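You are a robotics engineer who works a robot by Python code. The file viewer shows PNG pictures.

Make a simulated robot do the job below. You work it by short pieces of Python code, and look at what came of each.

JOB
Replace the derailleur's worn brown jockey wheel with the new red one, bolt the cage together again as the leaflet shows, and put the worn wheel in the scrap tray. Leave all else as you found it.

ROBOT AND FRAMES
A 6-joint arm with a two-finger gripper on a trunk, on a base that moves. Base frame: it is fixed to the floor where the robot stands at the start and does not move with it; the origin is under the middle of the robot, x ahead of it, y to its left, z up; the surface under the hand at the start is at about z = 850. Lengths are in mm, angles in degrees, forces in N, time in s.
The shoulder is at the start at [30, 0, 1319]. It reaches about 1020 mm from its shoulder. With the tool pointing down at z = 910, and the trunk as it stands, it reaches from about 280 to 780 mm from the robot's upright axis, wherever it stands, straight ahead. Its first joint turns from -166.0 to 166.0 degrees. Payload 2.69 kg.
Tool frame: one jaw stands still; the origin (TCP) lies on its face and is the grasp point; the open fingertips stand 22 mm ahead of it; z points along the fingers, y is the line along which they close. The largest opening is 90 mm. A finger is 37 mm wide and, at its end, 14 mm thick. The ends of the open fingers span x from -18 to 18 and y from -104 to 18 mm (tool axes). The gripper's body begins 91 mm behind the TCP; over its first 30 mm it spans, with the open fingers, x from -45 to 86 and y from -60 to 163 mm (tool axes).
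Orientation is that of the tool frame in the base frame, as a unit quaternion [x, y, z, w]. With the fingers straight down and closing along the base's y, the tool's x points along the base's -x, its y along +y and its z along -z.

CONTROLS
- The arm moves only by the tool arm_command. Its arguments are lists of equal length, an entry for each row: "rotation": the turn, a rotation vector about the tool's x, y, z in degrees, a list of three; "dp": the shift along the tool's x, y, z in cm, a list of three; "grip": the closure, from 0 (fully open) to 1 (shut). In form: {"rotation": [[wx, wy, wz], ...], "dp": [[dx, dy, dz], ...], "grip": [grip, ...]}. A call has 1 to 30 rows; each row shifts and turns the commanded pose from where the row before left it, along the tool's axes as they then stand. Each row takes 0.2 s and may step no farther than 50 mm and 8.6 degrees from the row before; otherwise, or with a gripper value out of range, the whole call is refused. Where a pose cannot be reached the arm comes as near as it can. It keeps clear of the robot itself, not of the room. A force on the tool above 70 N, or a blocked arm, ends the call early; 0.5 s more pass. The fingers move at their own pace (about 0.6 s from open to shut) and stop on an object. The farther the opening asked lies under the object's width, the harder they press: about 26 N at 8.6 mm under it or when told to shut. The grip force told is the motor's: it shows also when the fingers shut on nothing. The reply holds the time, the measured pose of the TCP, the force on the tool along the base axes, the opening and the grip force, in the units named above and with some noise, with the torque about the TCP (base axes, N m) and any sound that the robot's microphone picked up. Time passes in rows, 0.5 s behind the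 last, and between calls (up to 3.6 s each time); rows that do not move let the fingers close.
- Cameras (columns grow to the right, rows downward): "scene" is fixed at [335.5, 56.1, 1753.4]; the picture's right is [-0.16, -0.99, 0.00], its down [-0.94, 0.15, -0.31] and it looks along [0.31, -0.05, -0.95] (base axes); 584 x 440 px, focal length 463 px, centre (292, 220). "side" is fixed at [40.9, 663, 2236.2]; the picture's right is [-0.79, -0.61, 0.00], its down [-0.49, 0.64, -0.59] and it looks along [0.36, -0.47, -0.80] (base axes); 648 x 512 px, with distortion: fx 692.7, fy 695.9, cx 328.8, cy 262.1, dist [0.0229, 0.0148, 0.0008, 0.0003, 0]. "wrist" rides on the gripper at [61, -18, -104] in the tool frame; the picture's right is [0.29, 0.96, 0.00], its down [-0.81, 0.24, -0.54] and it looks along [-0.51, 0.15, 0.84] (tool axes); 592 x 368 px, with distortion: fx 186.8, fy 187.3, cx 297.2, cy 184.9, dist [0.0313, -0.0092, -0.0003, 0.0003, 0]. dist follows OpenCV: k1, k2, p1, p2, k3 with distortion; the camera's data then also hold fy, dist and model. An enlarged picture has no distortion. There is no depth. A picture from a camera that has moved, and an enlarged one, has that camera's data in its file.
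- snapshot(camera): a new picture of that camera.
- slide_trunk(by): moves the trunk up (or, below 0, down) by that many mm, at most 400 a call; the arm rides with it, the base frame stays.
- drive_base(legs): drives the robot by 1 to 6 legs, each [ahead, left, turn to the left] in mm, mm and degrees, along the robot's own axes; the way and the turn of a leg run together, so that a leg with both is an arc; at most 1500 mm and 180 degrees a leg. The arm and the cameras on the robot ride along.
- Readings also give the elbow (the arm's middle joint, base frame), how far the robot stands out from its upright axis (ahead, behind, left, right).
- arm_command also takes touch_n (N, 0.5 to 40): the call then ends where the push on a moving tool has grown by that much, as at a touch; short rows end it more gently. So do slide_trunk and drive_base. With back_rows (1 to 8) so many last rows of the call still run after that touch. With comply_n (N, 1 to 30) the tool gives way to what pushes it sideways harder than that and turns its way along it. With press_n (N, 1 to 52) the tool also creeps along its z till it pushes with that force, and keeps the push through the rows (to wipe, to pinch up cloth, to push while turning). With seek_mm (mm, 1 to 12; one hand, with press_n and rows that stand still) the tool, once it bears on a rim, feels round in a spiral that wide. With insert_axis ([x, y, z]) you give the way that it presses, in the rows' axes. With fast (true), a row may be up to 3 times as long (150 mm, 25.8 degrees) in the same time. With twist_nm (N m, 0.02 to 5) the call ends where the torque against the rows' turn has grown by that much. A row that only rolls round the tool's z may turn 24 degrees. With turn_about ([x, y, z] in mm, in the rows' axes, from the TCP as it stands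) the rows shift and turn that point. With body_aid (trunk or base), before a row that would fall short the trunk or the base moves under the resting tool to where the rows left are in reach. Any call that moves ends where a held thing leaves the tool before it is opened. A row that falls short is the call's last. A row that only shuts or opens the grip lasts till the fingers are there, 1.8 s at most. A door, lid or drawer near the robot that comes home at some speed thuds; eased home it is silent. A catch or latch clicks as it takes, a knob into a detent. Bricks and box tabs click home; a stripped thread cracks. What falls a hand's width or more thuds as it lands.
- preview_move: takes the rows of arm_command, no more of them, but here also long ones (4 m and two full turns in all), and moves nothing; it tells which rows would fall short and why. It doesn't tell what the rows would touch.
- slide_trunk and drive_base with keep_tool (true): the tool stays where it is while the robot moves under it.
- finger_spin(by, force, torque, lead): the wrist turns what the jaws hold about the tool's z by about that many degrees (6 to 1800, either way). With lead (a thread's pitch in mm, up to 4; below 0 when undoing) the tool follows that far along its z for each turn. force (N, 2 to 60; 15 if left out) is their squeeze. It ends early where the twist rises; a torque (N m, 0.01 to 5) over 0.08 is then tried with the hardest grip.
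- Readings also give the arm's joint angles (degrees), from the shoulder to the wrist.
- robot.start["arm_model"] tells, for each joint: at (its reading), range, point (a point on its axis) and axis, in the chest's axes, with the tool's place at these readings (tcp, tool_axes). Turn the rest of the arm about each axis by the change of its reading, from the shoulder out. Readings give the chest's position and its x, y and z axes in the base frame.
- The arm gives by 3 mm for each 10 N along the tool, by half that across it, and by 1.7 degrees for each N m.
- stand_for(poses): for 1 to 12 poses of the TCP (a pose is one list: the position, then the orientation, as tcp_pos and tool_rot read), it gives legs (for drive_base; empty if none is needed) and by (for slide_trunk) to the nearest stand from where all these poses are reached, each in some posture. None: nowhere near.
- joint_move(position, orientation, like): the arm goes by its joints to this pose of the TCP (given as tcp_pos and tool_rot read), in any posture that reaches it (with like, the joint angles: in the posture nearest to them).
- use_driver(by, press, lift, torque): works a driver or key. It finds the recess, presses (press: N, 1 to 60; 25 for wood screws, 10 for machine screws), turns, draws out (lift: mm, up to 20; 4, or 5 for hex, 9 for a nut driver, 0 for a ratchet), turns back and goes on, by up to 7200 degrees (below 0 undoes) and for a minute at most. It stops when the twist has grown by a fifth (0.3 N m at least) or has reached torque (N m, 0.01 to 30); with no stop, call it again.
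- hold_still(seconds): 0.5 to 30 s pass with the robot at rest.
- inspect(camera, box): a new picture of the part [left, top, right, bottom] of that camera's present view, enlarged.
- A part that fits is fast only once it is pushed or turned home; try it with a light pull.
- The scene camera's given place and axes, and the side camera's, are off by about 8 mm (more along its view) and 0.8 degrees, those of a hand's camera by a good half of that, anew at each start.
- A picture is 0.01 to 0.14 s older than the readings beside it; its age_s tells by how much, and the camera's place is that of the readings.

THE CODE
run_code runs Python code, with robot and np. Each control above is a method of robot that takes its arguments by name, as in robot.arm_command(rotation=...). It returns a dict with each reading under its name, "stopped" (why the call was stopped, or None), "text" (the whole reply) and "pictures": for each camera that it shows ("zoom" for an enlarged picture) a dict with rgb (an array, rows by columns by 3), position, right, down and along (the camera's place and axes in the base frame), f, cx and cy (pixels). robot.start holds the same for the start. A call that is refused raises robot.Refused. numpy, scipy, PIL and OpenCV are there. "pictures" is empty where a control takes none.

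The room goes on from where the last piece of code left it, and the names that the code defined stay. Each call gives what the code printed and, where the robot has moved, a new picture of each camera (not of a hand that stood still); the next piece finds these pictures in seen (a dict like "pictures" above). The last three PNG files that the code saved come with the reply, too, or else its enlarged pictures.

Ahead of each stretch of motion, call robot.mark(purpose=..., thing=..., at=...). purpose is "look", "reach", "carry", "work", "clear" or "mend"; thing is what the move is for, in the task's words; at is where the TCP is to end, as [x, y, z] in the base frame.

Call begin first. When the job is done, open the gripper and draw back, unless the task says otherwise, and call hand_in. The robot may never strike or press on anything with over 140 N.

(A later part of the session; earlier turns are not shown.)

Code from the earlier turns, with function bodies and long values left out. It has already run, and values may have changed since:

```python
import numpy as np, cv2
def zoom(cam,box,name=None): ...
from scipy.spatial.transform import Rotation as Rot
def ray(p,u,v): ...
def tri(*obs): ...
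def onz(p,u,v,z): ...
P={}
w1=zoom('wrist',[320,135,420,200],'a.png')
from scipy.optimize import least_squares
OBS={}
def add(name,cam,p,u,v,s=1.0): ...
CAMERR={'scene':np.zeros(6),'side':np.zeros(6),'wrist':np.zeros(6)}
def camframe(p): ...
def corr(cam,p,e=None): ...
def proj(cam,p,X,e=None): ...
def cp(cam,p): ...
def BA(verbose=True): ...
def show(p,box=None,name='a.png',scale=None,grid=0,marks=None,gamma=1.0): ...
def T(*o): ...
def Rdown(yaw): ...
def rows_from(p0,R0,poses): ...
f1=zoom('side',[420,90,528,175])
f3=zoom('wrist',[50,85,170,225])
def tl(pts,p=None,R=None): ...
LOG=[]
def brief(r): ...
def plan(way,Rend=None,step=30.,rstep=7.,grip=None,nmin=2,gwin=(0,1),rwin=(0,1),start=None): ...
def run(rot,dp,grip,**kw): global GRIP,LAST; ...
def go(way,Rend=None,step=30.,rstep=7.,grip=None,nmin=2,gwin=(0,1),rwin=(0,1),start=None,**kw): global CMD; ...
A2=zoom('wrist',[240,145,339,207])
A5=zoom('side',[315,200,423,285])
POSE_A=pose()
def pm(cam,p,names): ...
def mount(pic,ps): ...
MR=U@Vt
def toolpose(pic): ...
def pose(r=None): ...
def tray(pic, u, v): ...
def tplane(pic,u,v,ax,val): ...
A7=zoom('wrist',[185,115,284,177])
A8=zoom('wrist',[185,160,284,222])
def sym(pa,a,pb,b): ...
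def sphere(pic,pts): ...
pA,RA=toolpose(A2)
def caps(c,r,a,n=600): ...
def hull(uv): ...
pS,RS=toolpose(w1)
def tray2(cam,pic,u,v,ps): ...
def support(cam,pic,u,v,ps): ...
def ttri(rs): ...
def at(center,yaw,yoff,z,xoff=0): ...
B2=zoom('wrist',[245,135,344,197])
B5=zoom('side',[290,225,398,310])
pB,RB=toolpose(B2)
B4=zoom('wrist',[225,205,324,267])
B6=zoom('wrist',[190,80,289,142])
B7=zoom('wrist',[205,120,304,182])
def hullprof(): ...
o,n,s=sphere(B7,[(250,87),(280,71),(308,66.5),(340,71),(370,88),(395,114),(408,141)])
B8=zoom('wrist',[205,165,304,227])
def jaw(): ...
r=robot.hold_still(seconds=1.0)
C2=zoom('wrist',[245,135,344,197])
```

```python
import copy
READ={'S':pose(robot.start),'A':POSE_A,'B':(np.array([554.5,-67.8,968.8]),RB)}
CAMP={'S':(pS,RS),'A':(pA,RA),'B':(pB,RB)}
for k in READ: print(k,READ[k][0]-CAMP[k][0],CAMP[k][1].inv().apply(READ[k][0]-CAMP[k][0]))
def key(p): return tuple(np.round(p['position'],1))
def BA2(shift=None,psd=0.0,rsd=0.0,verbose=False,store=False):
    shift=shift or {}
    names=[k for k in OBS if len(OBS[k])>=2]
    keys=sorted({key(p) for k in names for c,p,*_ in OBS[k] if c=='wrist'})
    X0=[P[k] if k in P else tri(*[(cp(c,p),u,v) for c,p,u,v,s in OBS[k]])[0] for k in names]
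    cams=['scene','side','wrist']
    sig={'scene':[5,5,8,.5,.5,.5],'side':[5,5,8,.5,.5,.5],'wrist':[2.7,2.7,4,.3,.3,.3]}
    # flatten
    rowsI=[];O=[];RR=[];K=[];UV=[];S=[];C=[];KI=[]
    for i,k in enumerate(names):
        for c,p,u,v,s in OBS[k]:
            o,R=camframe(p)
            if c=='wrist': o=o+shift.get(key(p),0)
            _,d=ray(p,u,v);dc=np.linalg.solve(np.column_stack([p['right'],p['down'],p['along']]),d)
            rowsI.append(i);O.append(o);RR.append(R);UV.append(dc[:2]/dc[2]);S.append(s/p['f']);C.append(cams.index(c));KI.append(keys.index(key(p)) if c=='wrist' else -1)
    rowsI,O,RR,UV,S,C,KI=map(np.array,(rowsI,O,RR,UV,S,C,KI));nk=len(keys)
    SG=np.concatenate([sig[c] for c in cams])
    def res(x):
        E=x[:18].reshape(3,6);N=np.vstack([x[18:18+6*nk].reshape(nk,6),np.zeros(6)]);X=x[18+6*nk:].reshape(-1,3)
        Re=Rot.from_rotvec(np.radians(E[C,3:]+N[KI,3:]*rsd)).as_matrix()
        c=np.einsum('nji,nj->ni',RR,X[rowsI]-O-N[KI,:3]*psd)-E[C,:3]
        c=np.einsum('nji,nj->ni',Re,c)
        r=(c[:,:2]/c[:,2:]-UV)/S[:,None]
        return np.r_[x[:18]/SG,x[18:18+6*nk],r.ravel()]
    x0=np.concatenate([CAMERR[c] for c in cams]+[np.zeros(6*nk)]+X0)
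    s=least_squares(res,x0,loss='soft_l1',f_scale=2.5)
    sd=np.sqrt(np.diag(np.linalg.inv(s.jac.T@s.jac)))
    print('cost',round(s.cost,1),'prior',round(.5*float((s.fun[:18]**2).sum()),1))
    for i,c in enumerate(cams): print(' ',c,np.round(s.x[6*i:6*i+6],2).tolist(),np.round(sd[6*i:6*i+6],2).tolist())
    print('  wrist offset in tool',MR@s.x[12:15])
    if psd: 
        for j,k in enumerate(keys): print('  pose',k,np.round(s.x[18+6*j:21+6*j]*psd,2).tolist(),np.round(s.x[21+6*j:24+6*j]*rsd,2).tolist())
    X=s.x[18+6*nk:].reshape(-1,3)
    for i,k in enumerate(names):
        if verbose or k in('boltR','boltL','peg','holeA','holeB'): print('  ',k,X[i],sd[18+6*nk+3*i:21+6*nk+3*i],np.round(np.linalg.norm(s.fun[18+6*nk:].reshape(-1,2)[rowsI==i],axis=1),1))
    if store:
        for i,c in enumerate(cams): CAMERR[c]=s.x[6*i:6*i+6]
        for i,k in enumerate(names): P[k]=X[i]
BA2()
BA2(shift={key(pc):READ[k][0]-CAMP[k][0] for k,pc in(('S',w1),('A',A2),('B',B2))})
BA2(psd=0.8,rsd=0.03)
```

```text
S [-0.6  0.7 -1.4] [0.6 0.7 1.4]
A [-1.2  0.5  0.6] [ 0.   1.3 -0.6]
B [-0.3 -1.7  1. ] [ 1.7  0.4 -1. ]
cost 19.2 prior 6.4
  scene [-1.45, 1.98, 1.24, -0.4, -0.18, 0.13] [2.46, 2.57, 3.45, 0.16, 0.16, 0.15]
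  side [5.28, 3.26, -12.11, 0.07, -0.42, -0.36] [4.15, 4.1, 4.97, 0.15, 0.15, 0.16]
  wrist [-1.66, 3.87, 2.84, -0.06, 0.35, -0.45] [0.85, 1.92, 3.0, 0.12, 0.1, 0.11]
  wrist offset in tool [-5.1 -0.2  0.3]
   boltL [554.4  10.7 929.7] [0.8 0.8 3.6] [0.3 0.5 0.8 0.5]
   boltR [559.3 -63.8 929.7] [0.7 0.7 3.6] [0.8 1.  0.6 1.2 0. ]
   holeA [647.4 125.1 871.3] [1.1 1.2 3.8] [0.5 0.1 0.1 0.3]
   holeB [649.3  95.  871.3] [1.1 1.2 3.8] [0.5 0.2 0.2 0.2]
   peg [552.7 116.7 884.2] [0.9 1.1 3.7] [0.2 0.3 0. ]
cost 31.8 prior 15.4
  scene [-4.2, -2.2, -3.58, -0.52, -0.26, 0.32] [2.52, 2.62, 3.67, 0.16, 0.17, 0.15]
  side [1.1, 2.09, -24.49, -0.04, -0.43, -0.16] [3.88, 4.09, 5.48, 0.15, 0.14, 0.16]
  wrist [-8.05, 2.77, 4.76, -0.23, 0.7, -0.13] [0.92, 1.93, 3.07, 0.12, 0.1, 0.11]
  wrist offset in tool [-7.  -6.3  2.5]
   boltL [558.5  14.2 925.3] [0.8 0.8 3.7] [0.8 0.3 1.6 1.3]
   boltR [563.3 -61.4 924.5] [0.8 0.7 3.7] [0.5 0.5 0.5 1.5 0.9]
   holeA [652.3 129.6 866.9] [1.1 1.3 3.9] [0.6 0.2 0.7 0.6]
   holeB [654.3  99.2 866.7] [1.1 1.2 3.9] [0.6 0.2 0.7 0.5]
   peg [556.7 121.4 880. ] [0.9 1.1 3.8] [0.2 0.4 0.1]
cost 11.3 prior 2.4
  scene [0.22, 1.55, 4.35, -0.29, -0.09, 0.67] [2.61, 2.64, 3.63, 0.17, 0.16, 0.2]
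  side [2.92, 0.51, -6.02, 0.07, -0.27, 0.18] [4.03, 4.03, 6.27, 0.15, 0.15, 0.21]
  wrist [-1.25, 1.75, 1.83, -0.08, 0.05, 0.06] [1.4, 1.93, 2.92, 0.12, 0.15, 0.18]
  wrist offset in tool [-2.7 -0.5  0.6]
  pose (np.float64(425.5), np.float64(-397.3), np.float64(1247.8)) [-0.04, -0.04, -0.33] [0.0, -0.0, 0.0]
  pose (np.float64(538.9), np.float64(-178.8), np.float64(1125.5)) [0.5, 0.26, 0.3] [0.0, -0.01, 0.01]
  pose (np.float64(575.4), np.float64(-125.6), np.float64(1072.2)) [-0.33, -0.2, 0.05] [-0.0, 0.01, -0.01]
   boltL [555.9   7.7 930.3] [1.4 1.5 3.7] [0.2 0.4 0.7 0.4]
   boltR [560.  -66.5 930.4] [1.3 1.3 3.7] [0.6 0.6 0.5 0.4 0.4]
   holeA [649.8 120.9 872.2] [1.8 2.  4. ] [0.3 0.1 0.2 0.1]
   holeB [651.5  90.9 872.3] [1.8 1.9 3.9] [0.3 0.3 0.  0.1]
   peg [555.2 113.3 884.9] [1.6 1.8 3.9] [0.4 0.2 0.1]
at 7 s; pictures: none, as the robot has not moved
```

```python
BA2(psd=0.5,rsd=0.03,store=True)
C7=zoom('wrist',[215,120,314,182]);C5=zoom('side',[290,225,398,310])
pC,RC=toolpose(C7)
def intool(X,ps): return ps[1].inv().apply(X-ps[0])
hb=onz(cp('wrist',C2),284,107,P['boltR'][2]);print('bolt',hb,intool(hb,(pC,RC)))
print('fixed pad',sym(B2,(367,89),B2,(291,305)))
show(C7,None,'a.png',scale=2,gamma=.6,grid=20)
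show(C5,[220,240,410,410],'b.png',scale=5,gamma=.5,grid=10)
```

```text
cost 11.9 prior 2.5
  scene [-0.01, 1.67, 4.03, -0.3, -0.09, 0.64] [2.56, 2.61, 3.58, 0.17, 0.16, 0.2]
  side [3.06, 0.82, -7.0, 0.07, -0.28, 0.14] [4.02, 4.02, 5.98, 0.15, 0.15, 0.2]
  wrist [-1.3, 1.91, 2.03, -0.06, 0.05, 0.02] [1.29, 1.9, 2.89, 0.12, 0.14, 0.17]
  wrist offset in tool [-3.  -0.5  0.7]
  pose (np.float64(425.5), np.float64(-397.3), np.float64(1247.8)) [-0.08, -0.01, -0.17] [0.0, -0.0, -0.0]
  pose (np.float64(538.9), np.float64(-178.8), np.float64(1125.5)) [0.42, 0.21, 0.23] [-0.0, -0.01, 0.01]
  pose (np.float64(575.4), np.float64(-125.6), np.float64(1072.2)) [-0.28, -0.2, -0.05] [-0.0, 0.02, -0.01]
   boltL [555.8   8.  930. ] [1.2 1.3 3.6] [0.2 0.4 0.7 0.4]
   boltR [560.1 -66.2 930.1] [1.1 1.1 3.6] [0.6 0.7 0.5 0.4 0.3]
   holeA [649.8 121.4 871.9] [1.7 1.9 3.9] [0.3 0.1 0.2 0.1]
   holeB [651.5  91.3 871.9] [1.6 1.8 3.9] [0.3 0.3 0.1 0.1]
   peg [555.1 113.7 884.6] [1.4 1.7 3.8] [0.4 0.2 0.1]
bolt [560.1 -66.1 930.1] [ 0.1 -5.2 37.6]
fixed pad (array([14.8,  0.6, 13.2]), np.float64(0.06854164208354073))
at 7 s; pictures: a.png, b.png
```

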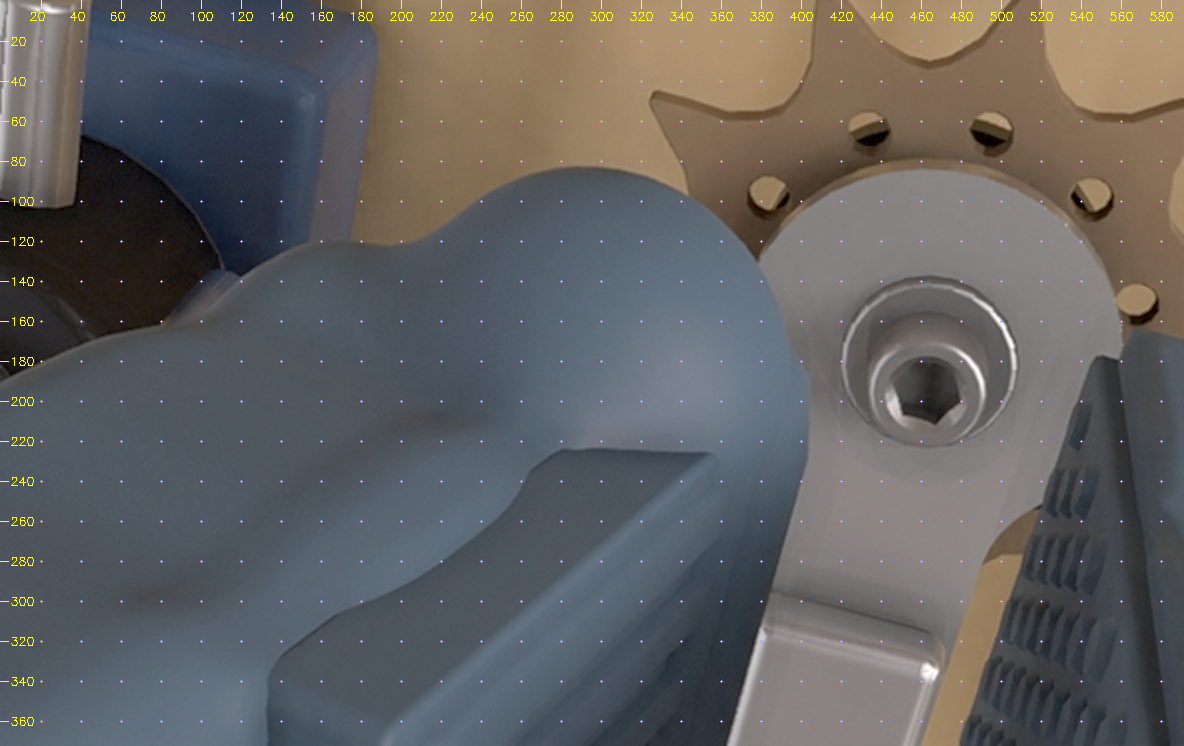

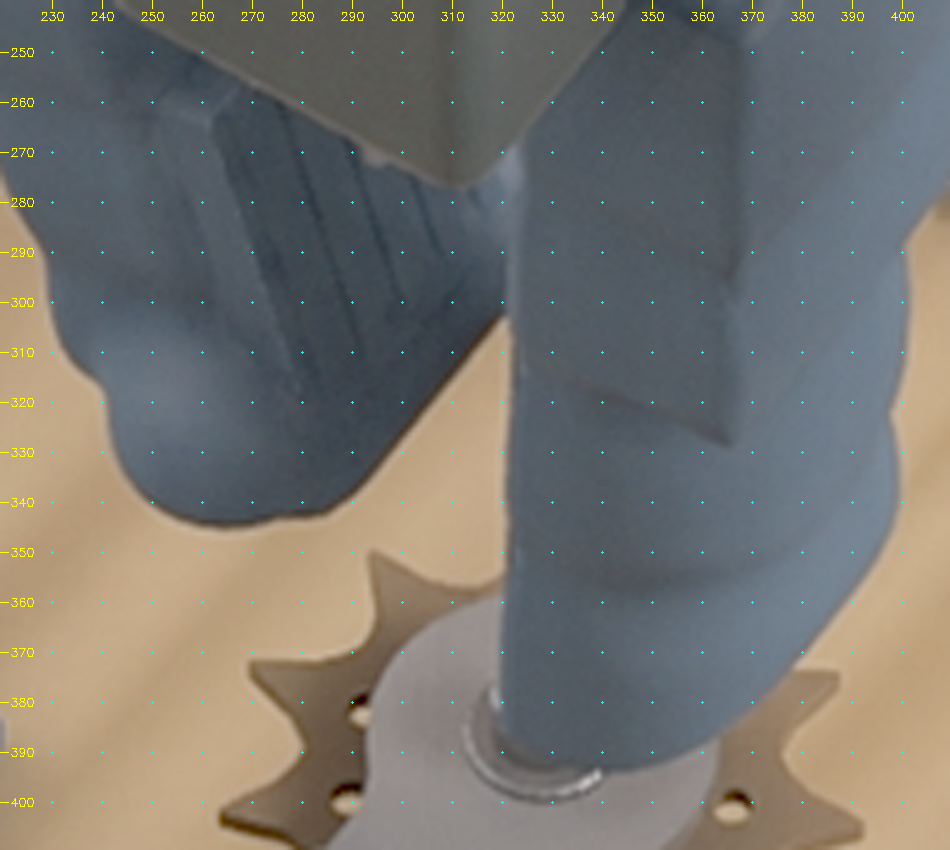

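```python
def segdist(o,d,a,yc,zc):
    xs=np.linspace(-a,a,81);Q=np.column_stack([xs,np.full(81,yc),np.full(81,zc)])-o
    return np.linalg.norm(np.cross(Q,d),axis=1).min()
def fitcap(rays,x0,fixa=None):
    f=lambda x:[segdist(o,d,x[0],x[1],x[2])-x[3] for o,d in rays]
    s=least_squares(f,x0);return np.round(s.x,1),np.round(s.fun,1)
mv=[tray(C7,*q) for q in[(230,103),(260,87),(290,82.5),(325,88),(355,105),(378,131),(391,160)]]
mv+=[tray2('side',C5,u,v,(pC,RC)) for u,v in[(241.5,325),(244,334),(251,341.5),(264,345.3)]]
print('moving',*fitcap(mv,[11,-24,0,9]))
print('nub',sym(C2,(224,100),C2,(174,318)), support('wrist',C7,395,262,(pC,RC)),support('side',C5,300,328,(pC,RC)))
fx=[tray2('side',C5,u,v,(pC,RC)) for u,v in[(330,392),(340,394),(352,392),(365,385),(380,371),(395,352),(399,338)]]
fx+=[tray2('side',A5,u,v,(pA,RA)) for u,v in[(260,377),(268,383),(280,385.5),(295,383),(320,373),(342,362),(348,352)]]
fx+=[tray2('side',f1,u,v,(pS,RS)) for u,v in[(165,436),(200,454),(225,465),(236,467),(248,461),(254,450)]]
fw=[tray(B2,*q) for q in[(400,79),(440,91),(470,112),(495,145),(515,190)]]
print('fixed side only',*fitcap(fx,[8,8,8,10]))
print('fixed all',*fitcap(fx+fw[:3],[8,8,8,10]))
```

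```text
moving [ 11.6 -25.3   0.9   9.9] [-0.4 -0.4 -0.3 -0.1 -0.1  0.   0.1  0.3  0.6  0.5 -0.3]
nub (array([ 13.6, -14. ,   2.4]), np.float64(0.5413143265433252)) ([-0.999, 0.051], 13.5) ([0.936, 0.353], -12.2)
fixed side only [ 8.9  7.4  7.1 11. ] [ 0.5  0.  -0.5 -0.2  0.9  0.8 -0.1  1.3  1.   0.1 -0.5  0.2  0.1 -1.2  0.4 -0.5 -0.7  0.  -0.3 -1.5]
fixed all [ 8.4  7.3  7.9 10.7] [ 0.7  0.2 -0.3 -0.1  0.9  0.9  0.4  1.7  1.2  0.2 -0.6  0.   0.1 -0.9  0.5 -0.8 -0.8  0.  -0.  -0.9 -0.2 -1.  -1.2]
at 7 s; pictures: none, as the robot has not moved
```

```python
L1=zoom('scene',[180,5,277,78]);L2=zoom('scene',[310,0,407,73]);L3=zoom('scene',[195,60,292,133]);L4=zoom('scene',[245,0,342,73])
show(L1,[40,60,480,380],'a.png',scale=2,gamma=.7)
show(L2,[100,0,520,280],'b.png',scale=3,gamma=.7)
show(L3,[40,20,460,430],'c.png',scale=2,gamma=.7)
```

```text
at 7 s; pictures: a.png, b.png, c.png
```

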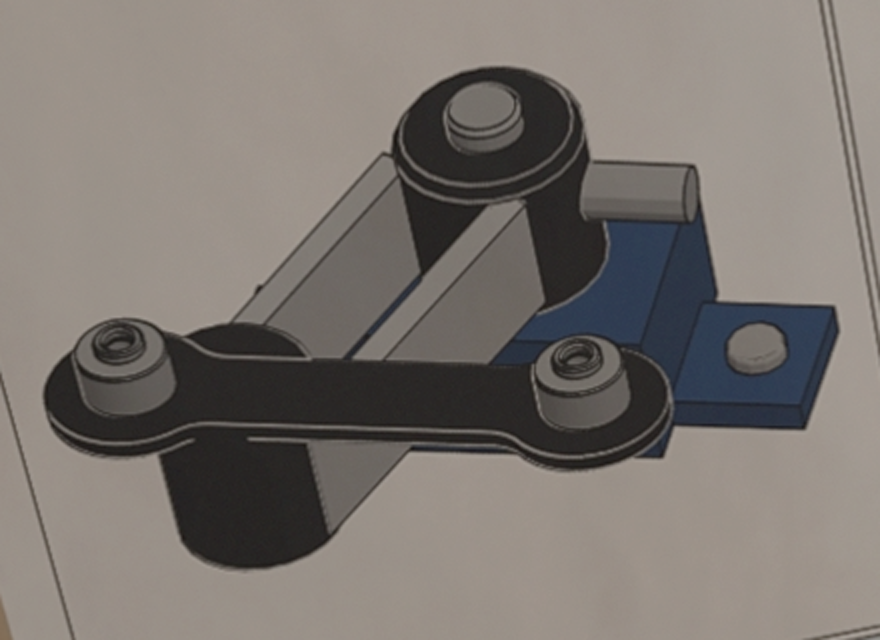

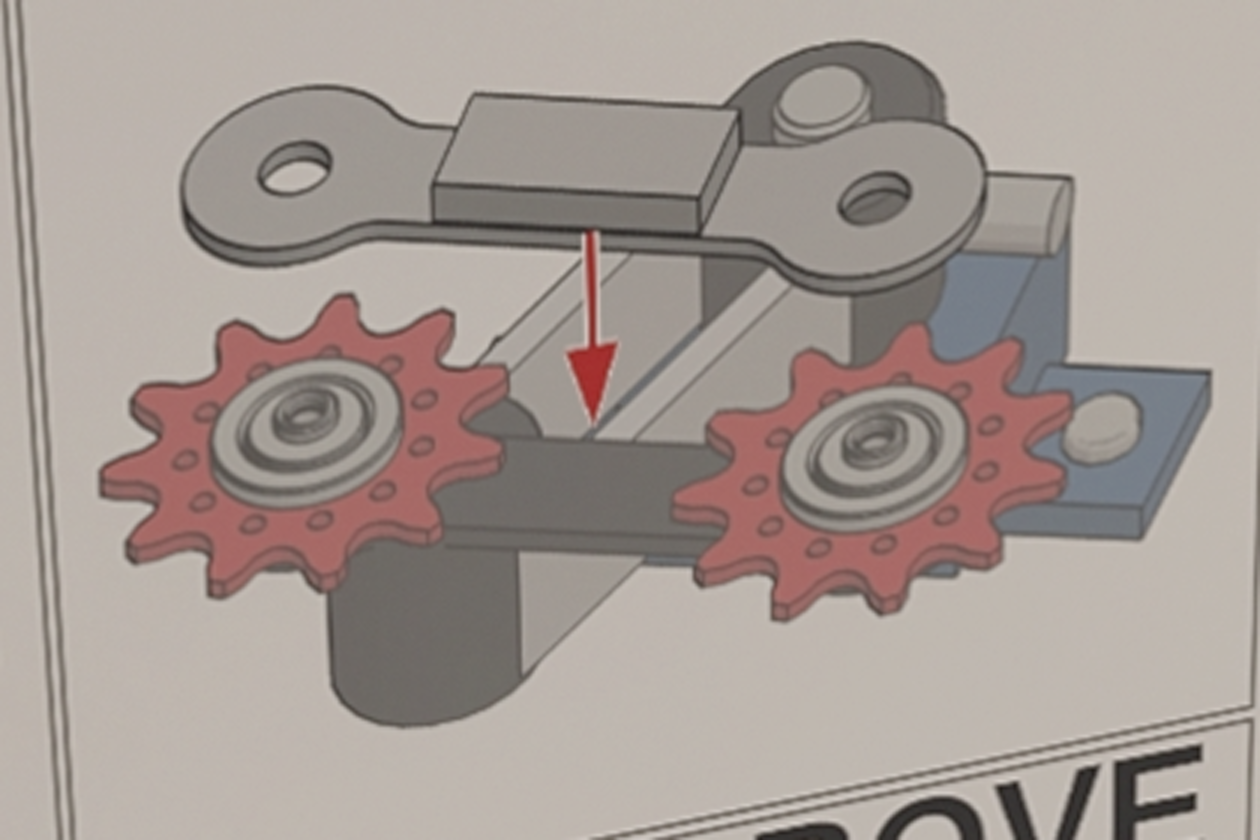

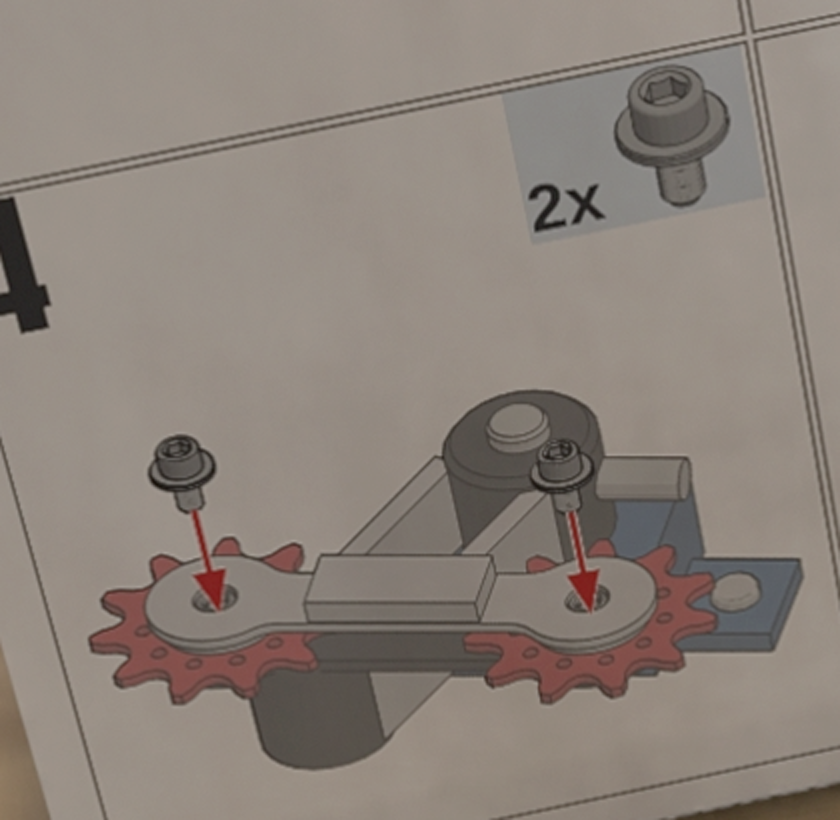

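```python
def Rtool(yaw,al=0,be=0):
    return Rdown(yaw)*Rot.from_euler('x',-al,degrees=True)*Rot.from_euler('y',be,degrees=True)
def place(X,R,t): return np.array(X,float)-R.apply(np.array(t,float))
def g_of(w): return float(1-w/90)
PLATEZ=P['boltR'][2]-6.1
R1=Rtool(108.2,8)
robot.mark(purpose='reach',thing='bolt on the worn jockey wheel',at=[float(v) for v in place(P['boltR'],R1,[0,-6.3,13])])
tgt=place(P['boltR']+[0,0,14],R1,[0,-6.3,13])
r=go([tgt],R1,grip=g_of(18),step=8,rstep=5,nmin=4)
D2=zoom('wrist',[240,140,339,202])
ps=toolpose(D2);print(ps[0],tgt,np.degrees((R1.inv()*ps[1]).as_rotvec()))
print(proj('wrist',D2,P['boltR']))
show(D2,None,'a.png',scale=2,gamma=.7,grid=20)
```

```text
t 9.2 tcp [554.3, -68.6, 958.0] yaw 108.5 lean [-7.82, -2.25] F [-0.1, 0.0, -0.5] M [0.03, -0.01, 0.02] w 17.5 gf 0.1 j7 -109.6 stop: None
    ["joints allow a turn about the tool's z of: [280.0, -60.0]"]
[555.1 -67.6 958.6] [555.9 -67.6 957.9] [-0.1 -0.1 -0.3]
[282.7  98.9]
at 9 s; pictures: scene, wrist, side, a.png
```

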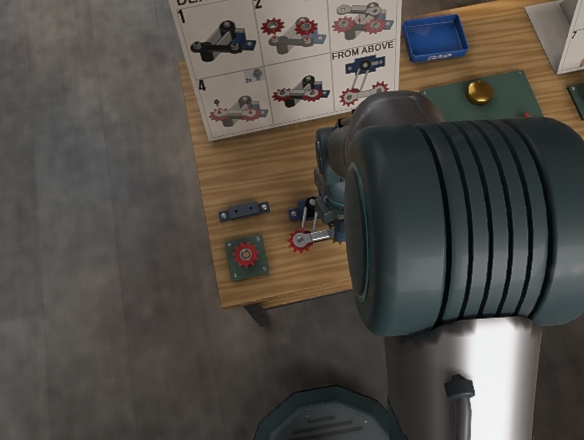

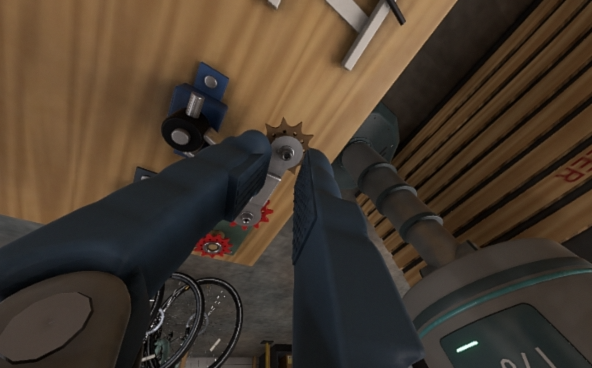

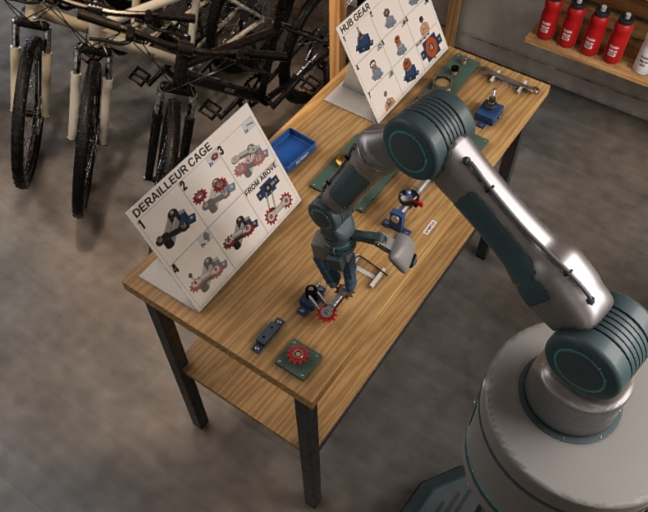

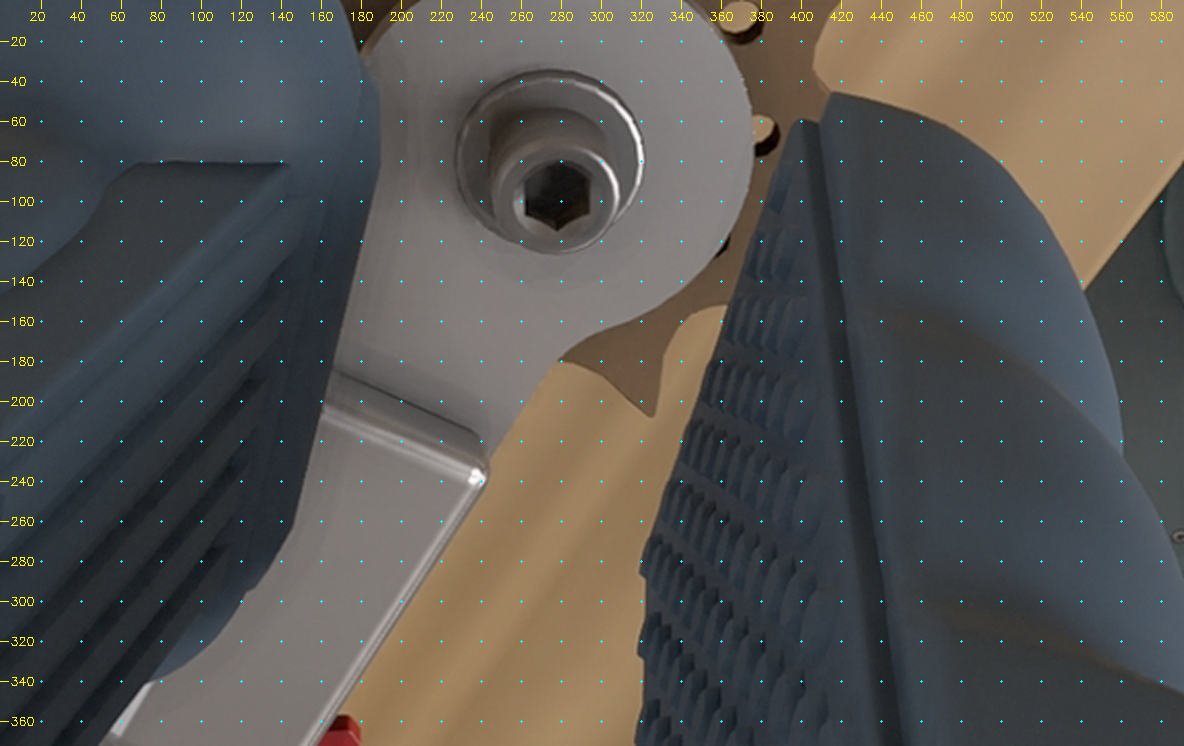

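```python
add('boltR','wrist',D2,277.7,97.5,1)
hb=onz(cp('wrist',D2),277.7,97.5,P['boltR'][2])
tgt=place(hb+[0,0,-4],R1,[0,-6.3+0.55,13])
tgt=place(hb,R1,[0,-6.3,13])+[0,0,-4]
r=go([tgt],None,step=1.5,touch_n=3)
D3=zoom('wrist',[240,150,339,212]);D5=zoom('side',[290,235,398,320])
ps=toolpose(D3);print(ps[0],intool(hb,ps),'plate z',PLATEZ,'tip support',ps[0][2]-PLATEZ)
show(D3,None,'a.png',scale=2,gamma=.7,grid=20)
show(D5,[200,200,420,420],'b.png',scale=4,gamma=.6,grid=20)
```

```text
t 13.0 tcp [555.8, -68.1, 940.5] yaw 108.5 lean [-7.82, -2.25] F [-0.1, 0.7, 0.8] M [0.01, -0.03, 0.03] w 17.5 gf 0.0 j7 -109.3 stop: None
    ["joints allow a turn about the tool's z of: [280.0, -60.0]"]
[555.2 -67.1 941.4] [ 0.7 -7.2 10.3] plate z 924.0047516357305 tip support 17.361155148401735
at 13 s; pictures: scene, wrist, side, a.png, b.png
```

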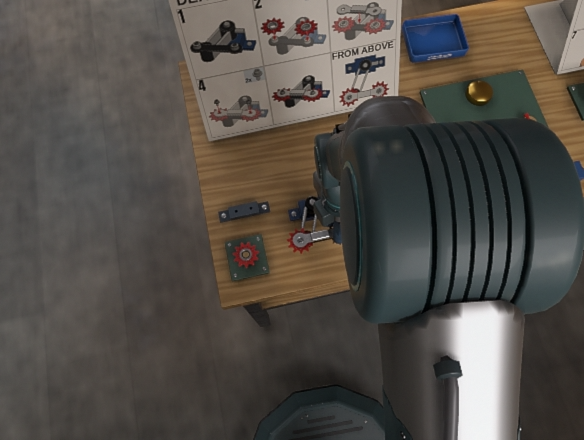

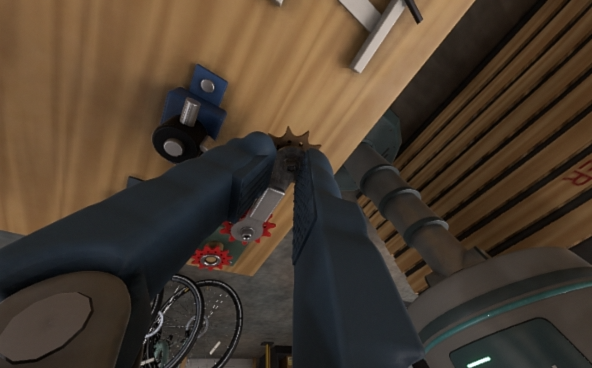

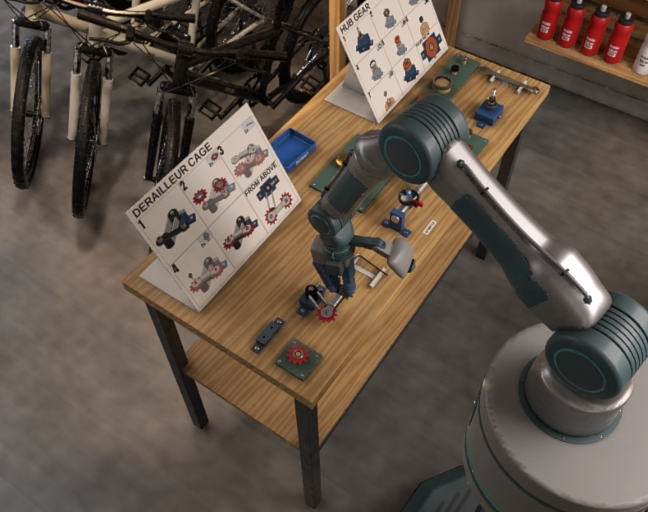

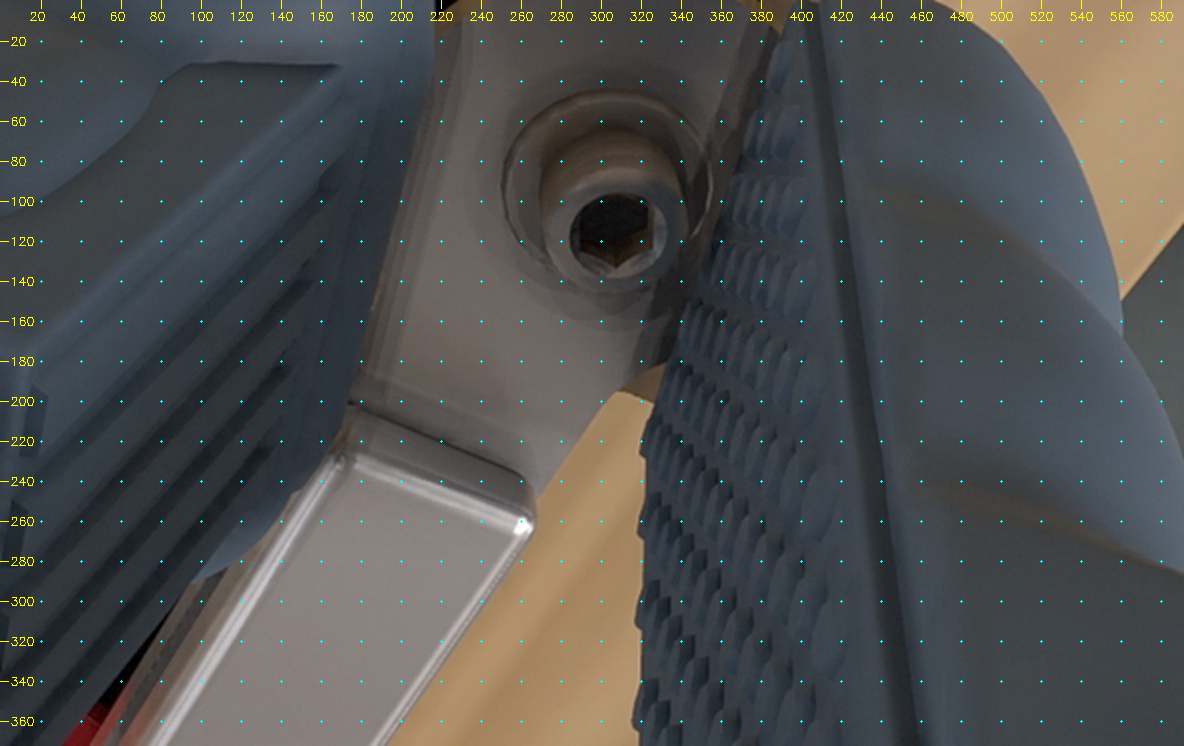

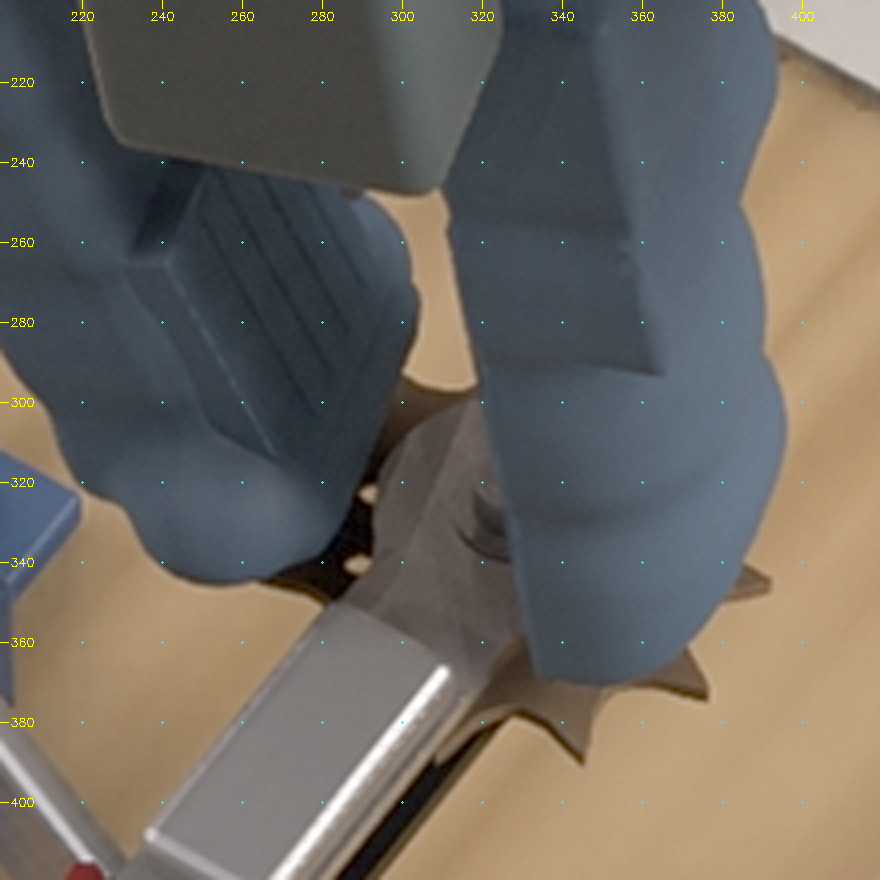

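```python
hb=onz(cp('wrist',D3),306.5,113,P['boltR'][2]);print(hb,intool(hb,ps))
def hv(R):
    y=R.apply([0,1,0]);y[2]=0;y/=np.linalg.norm(y);x=R.apply([1,0,0]);x[2]=0;x/=np.linalg.norm(x);return x,y
ex,ey=hv(R1)
r=go([ps[0]+[0,0,-6]-ey*1.0],None,step=0.7,touch_n=3)
D4=zoom('wrist',[240,150,339,212]);D6=zoom('side',[290,235,398,320])
ps=toolpose(D4);print(ps[0],intool(hb,ps),'tip support',ps[0][2]-PLATEZ)
show(D4,None,'a.png',scale=2,gamma=.6,grid=20)
show(D6,[200,200,420,420],'b.png',scale=4,gamma=.6,grid=20)
```

```text
[558.7 -65.7 930.1] [-0.2 -5.4 10.6]
t 14.5 tcp [556.0, -68.2, 940.4] yaw 108.5 lean [-7.82, -2.25] F [-0.1, 0.0, 2.0] M [0.0, -0.01, 0.0] w 17.5 gf 0.2 j7 -109.3 stop: stopped in row 5: the force on the tool changed by as much as was asked; the commanded pose now lies on the row's line, as far along as the tool got
    ["joints allow a turn about the tool's z of: [280.0, -60.0]", "stopped in row 5: the force on the tool changed by as much as was asked; the commanded pose now lies on the row's line, as far along as the tool got"]
[555.4 -67.2 941.4] [-0.4 -5.2 10.6] tip support 17.37547722938575
at 14 s; pictures: scene, wrist, side, a.png, b.png
```

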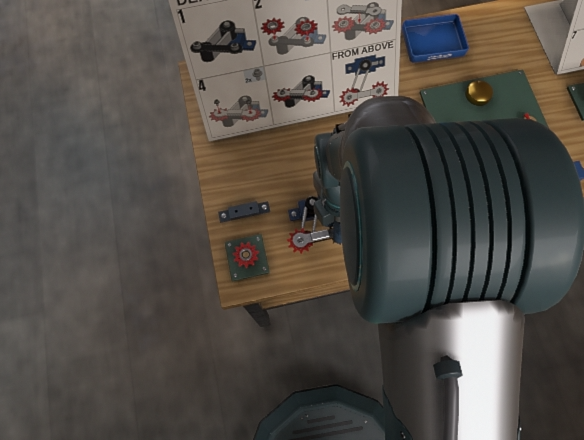

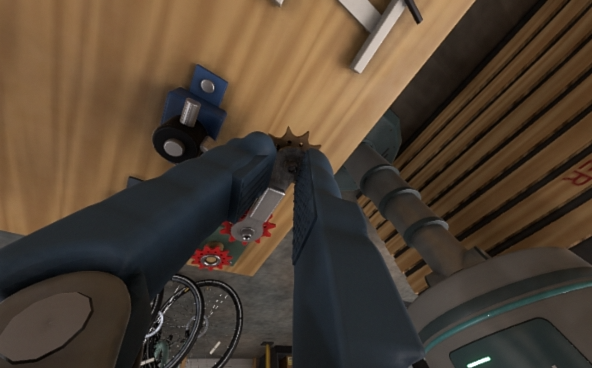

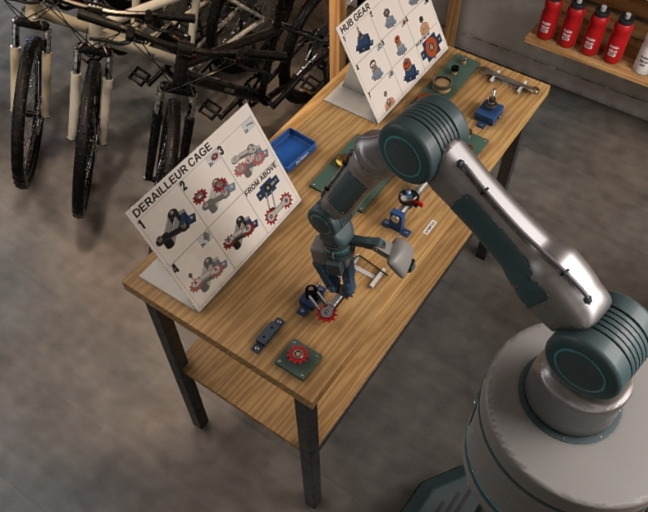

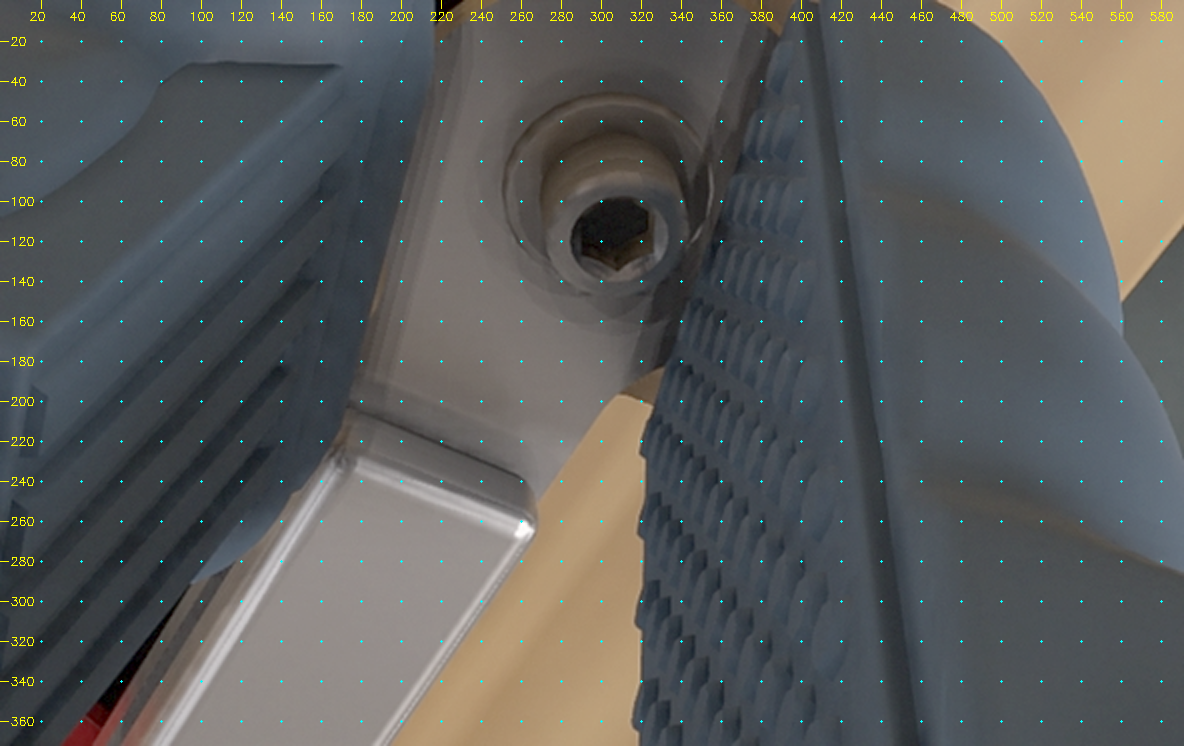

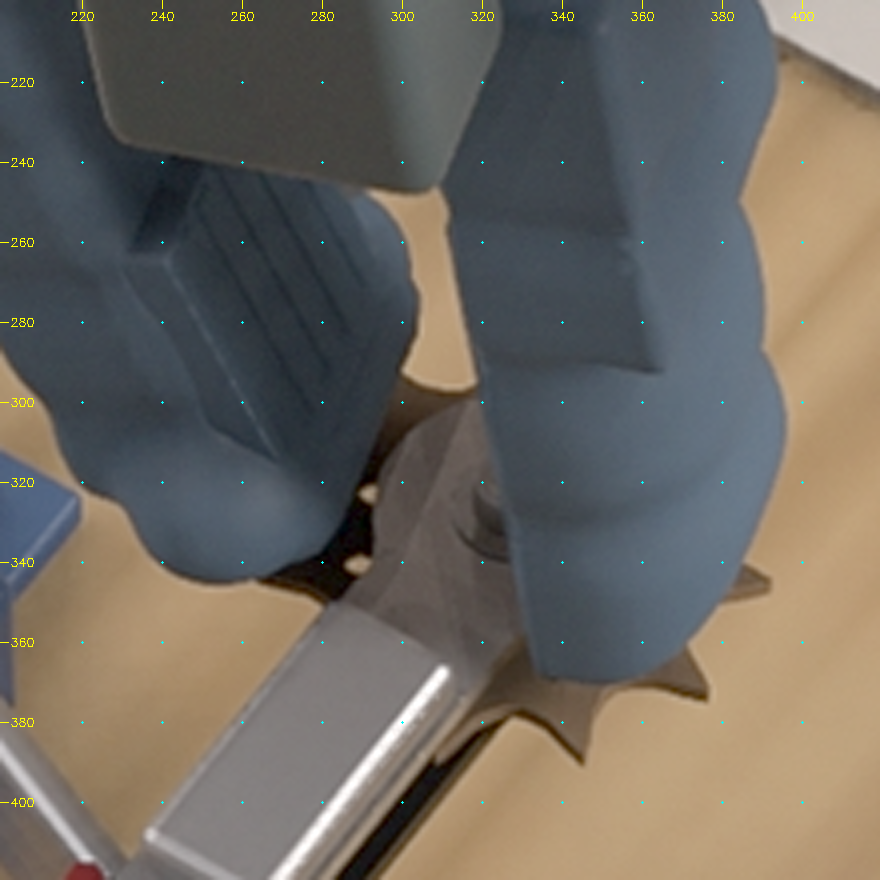

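```python
D7=zoom('wrist',[140,60,260,170]);D8=zoom('wrist',[180,210,279,272]);D9=zoom('wrist',[300,0,420,75])
show(D7,[100,0,500,368],'a.png',scale=3,gamma=.7,grid=20,marks=pm('wrist',D7,['blueR','pivot']))
show(D8,None,'b.png',scale=2,gamma=.7,grid=20,marks=pm('wrist',D8,['boltL','peg','g2','g3','g1','g4']))
for n,p in (('blueR',D7),('pivot',D7),('boltL',D8),('peg',D8),('g1',D8),('g4',D8),('g3',D8)): print(n,proj('wrist',p,P[n]))
print([(l['time_s'],l['tcp_pos'],l['chest position'],l['joint angles']) for l in LOG])
```

```text
blueR [316.6  85. ]
pivot [201.  293.8]
boltL [390.2 153.4]
peg [181.1 287.1]
g1 [ 17.1 256.6]
g4 [290. 311.]
g3 [383.8 169.1]
[(4.5, [543.0, -115.2, 1022.0], [3.4, -1.1, 1318.6], [12.6, 45.2, 0.0, 107.4, -0.2, 27.3, -80.4]), (6.4, [554.6, -67.8, 968.9], [3.6, -0.8, 1318.6], [7.2, 51.5, 0.0, 106.0, -0.4, 21.7, -99.9]), (9.2, [554.3, -68.6, 958.0], [3.9, -0.8, 1318.5], [6.0, 55.5, 0.0, 98.7, -5.6, 33.4, -109.6]), (13.0, [555.8, -68.1, 940.5], [3.8, -0.7, 1318.6], [5.9, 57.8, 0.0, 97.4, -5.7, 32.3, -109.3]), (14.5, [556.0, -68.2, 940.4], [3.8, -0.7, 1318.5], [5.9, 57.8, 0.0, 97.4, -5.7, 32.4, -109.3])]
at 14 s; pictures: a.png, b.png
```

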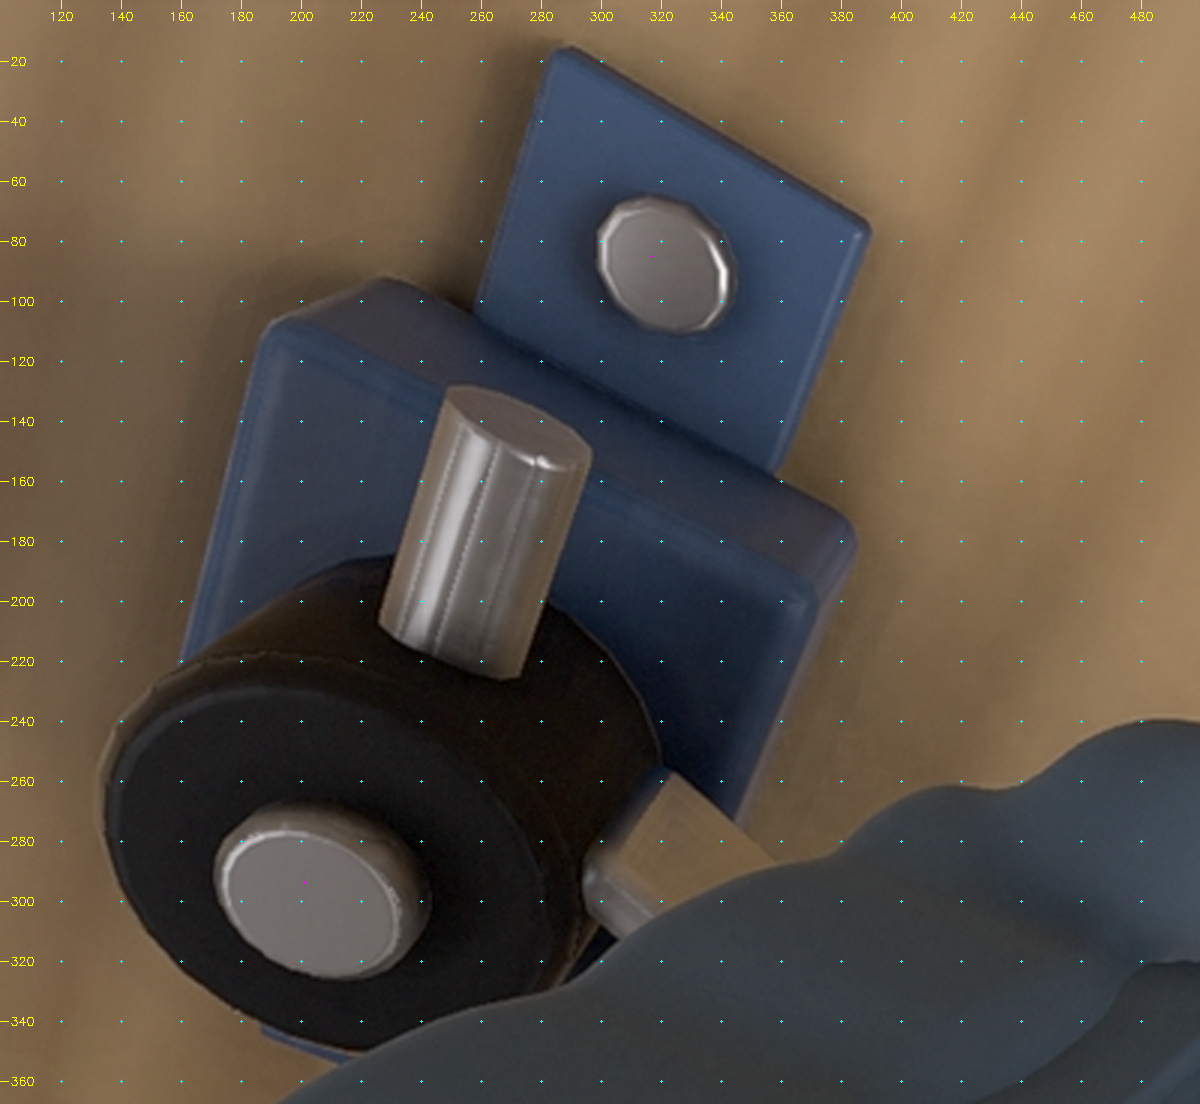

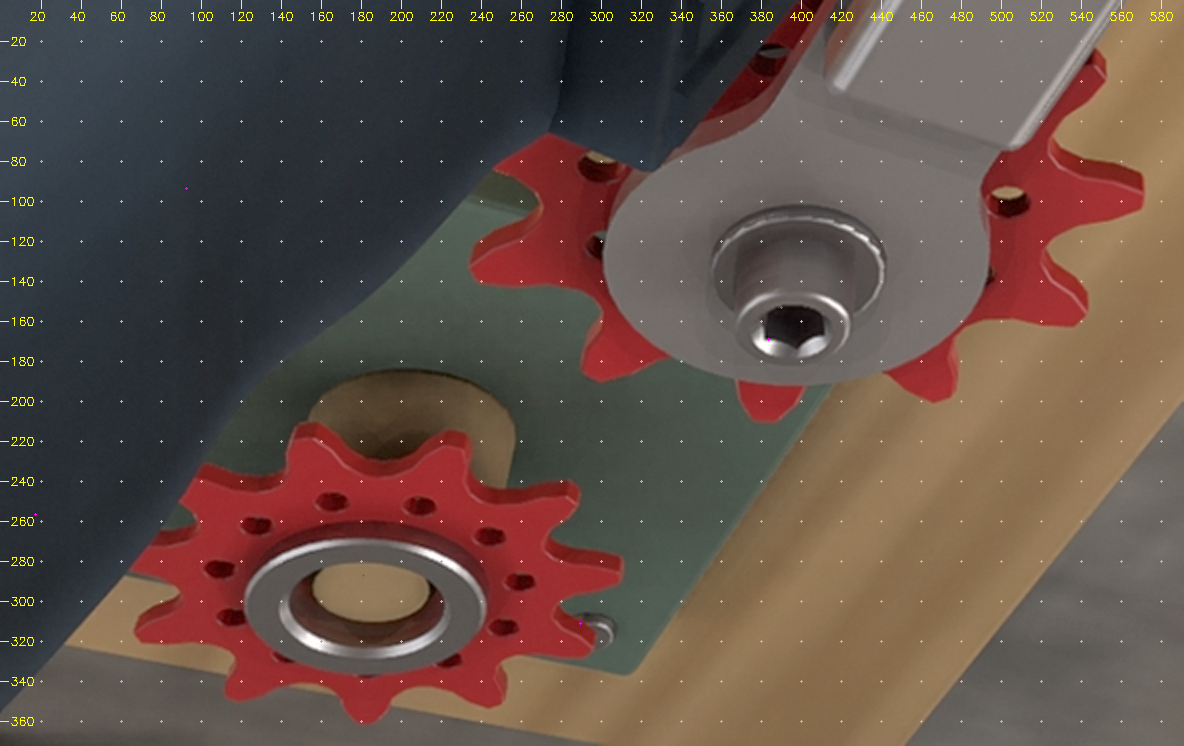

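```python
add('boltR','wrist',D4,307,114.7,1)
add('blueR','wrist',D7,320.3,89,1.2);add('pivot','wrist',D7,202.7,300.5,1.2)
add('boltL','wrist',D8,395.8,163.7,1);add('peg','wrist',D8,184.5,294,1);add('g4','wrist',D8,295,316,1.5)
BA2(psd=1.0,rsd=0.03,store=True)
for nme,pic,t in (('S',w1,robot.start['tcp_pos']),('A',A2,LOG[0]['tcp_pos']),('B',B2,LOG[1]['tcp_pos']),('D2',D2,LOG[2]['tcp_pos']),('D4',D4,LOG[4]['tcp_pos'])):
    print(nme,key(pic),np.array(t)-toolpose(pic)[0])
```

```text
cost 13.7 prior 2.3
  scene [0.2, 1.39, 4.69, -0.3, -0.08, 0.66] [2.52, 2.59, 3.59, 0.17, 0.16, 0.19]
  side [3.13, 0.49, -4.51, 0.08, -0.27, 0.17] [3.97, 3.98, 6.07, 0.15, 0.14, 0.2]
  wrist [-1.16, 1.72, 1.62, -0.11, 0.06, 0.06] [1.22, 1.92, 2.46, 0.12, 0.14, 0.17]
  wrist offset in tool [-2.6 -0.4  0.4]
  pose (np.float64(425.5), np.float64(-397.3), np.float64(1247.8)) [-0.01, -0.02, -0.37] [0.0, -0.0, -0.0]
  pose (np.float64(538.9), np.float64(-178.8), np.float64(1125.5)) [0.6, 0.3, 0.51] [0.0, -0.01, 0.0]
  pose (np.float64(575.4), np.float64(-125.6), np.float64(1072.2)) [-0.33, -0.13, 0.36] [-0.0, 0.02, -0.01]
  pose (np.float64(605.7), np.float64(-115.2), np.float64(1058.8)) [-0.83, -0.05, 0.26] [-0.0, 0.0, 0.0]
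  pose (np.float64(606.2), np.float64(-114.9), np.float64(1041.4)) [0.74, -0.06, -0.73] [-0.0, -0.01, 0.01]
   boltL [555.7   7.6 931. ] [1.2 1.2 3.2] [0.2 0.4 0.7 0.5 0.4]
   boltR [560.  -66.5 930.9] [1.1 1.1 3.2] [0.6 0.6 0.7 0.2 0.7 0.1 0.3]
   holeA [649.6 120.7 873. ] [1.6 1.7 3.4] [0.2 0.1 0.1 0. ]
   holeB [651.3  90.7 873.1] [1.6 1.6 3.4] [0.3 0.4 0.  0.1]
   peg [555.1 113.1 885.7] [1.4 1.5 3.3] [0.4 0.2 0.1 0.1]
S (np.float64(425.5), np.float64(-397.3), np.float64(1247.8)) [-0.6  0.7 -1.4]
A (np.float64(538.9), np.float64(-178.8), np.float64(1125.5)) [-1.2  0.5  0.6]
B (np.float64(575.4), np.float64(-125.6), np.float64(1072.2)) [-0.2 -1.7  1.1]
D2 (np.float64(605.7), np.float64(-115.2), np.float64(1058.8)) [-0.8 -1.  -0.6]
D4 (np.float64(606.2), np.float64(-114.9), np.float64(1041.4)) [ 0.6 -1.  -1. ]
at 14 s; pictures: none, as the robot has not moved
```

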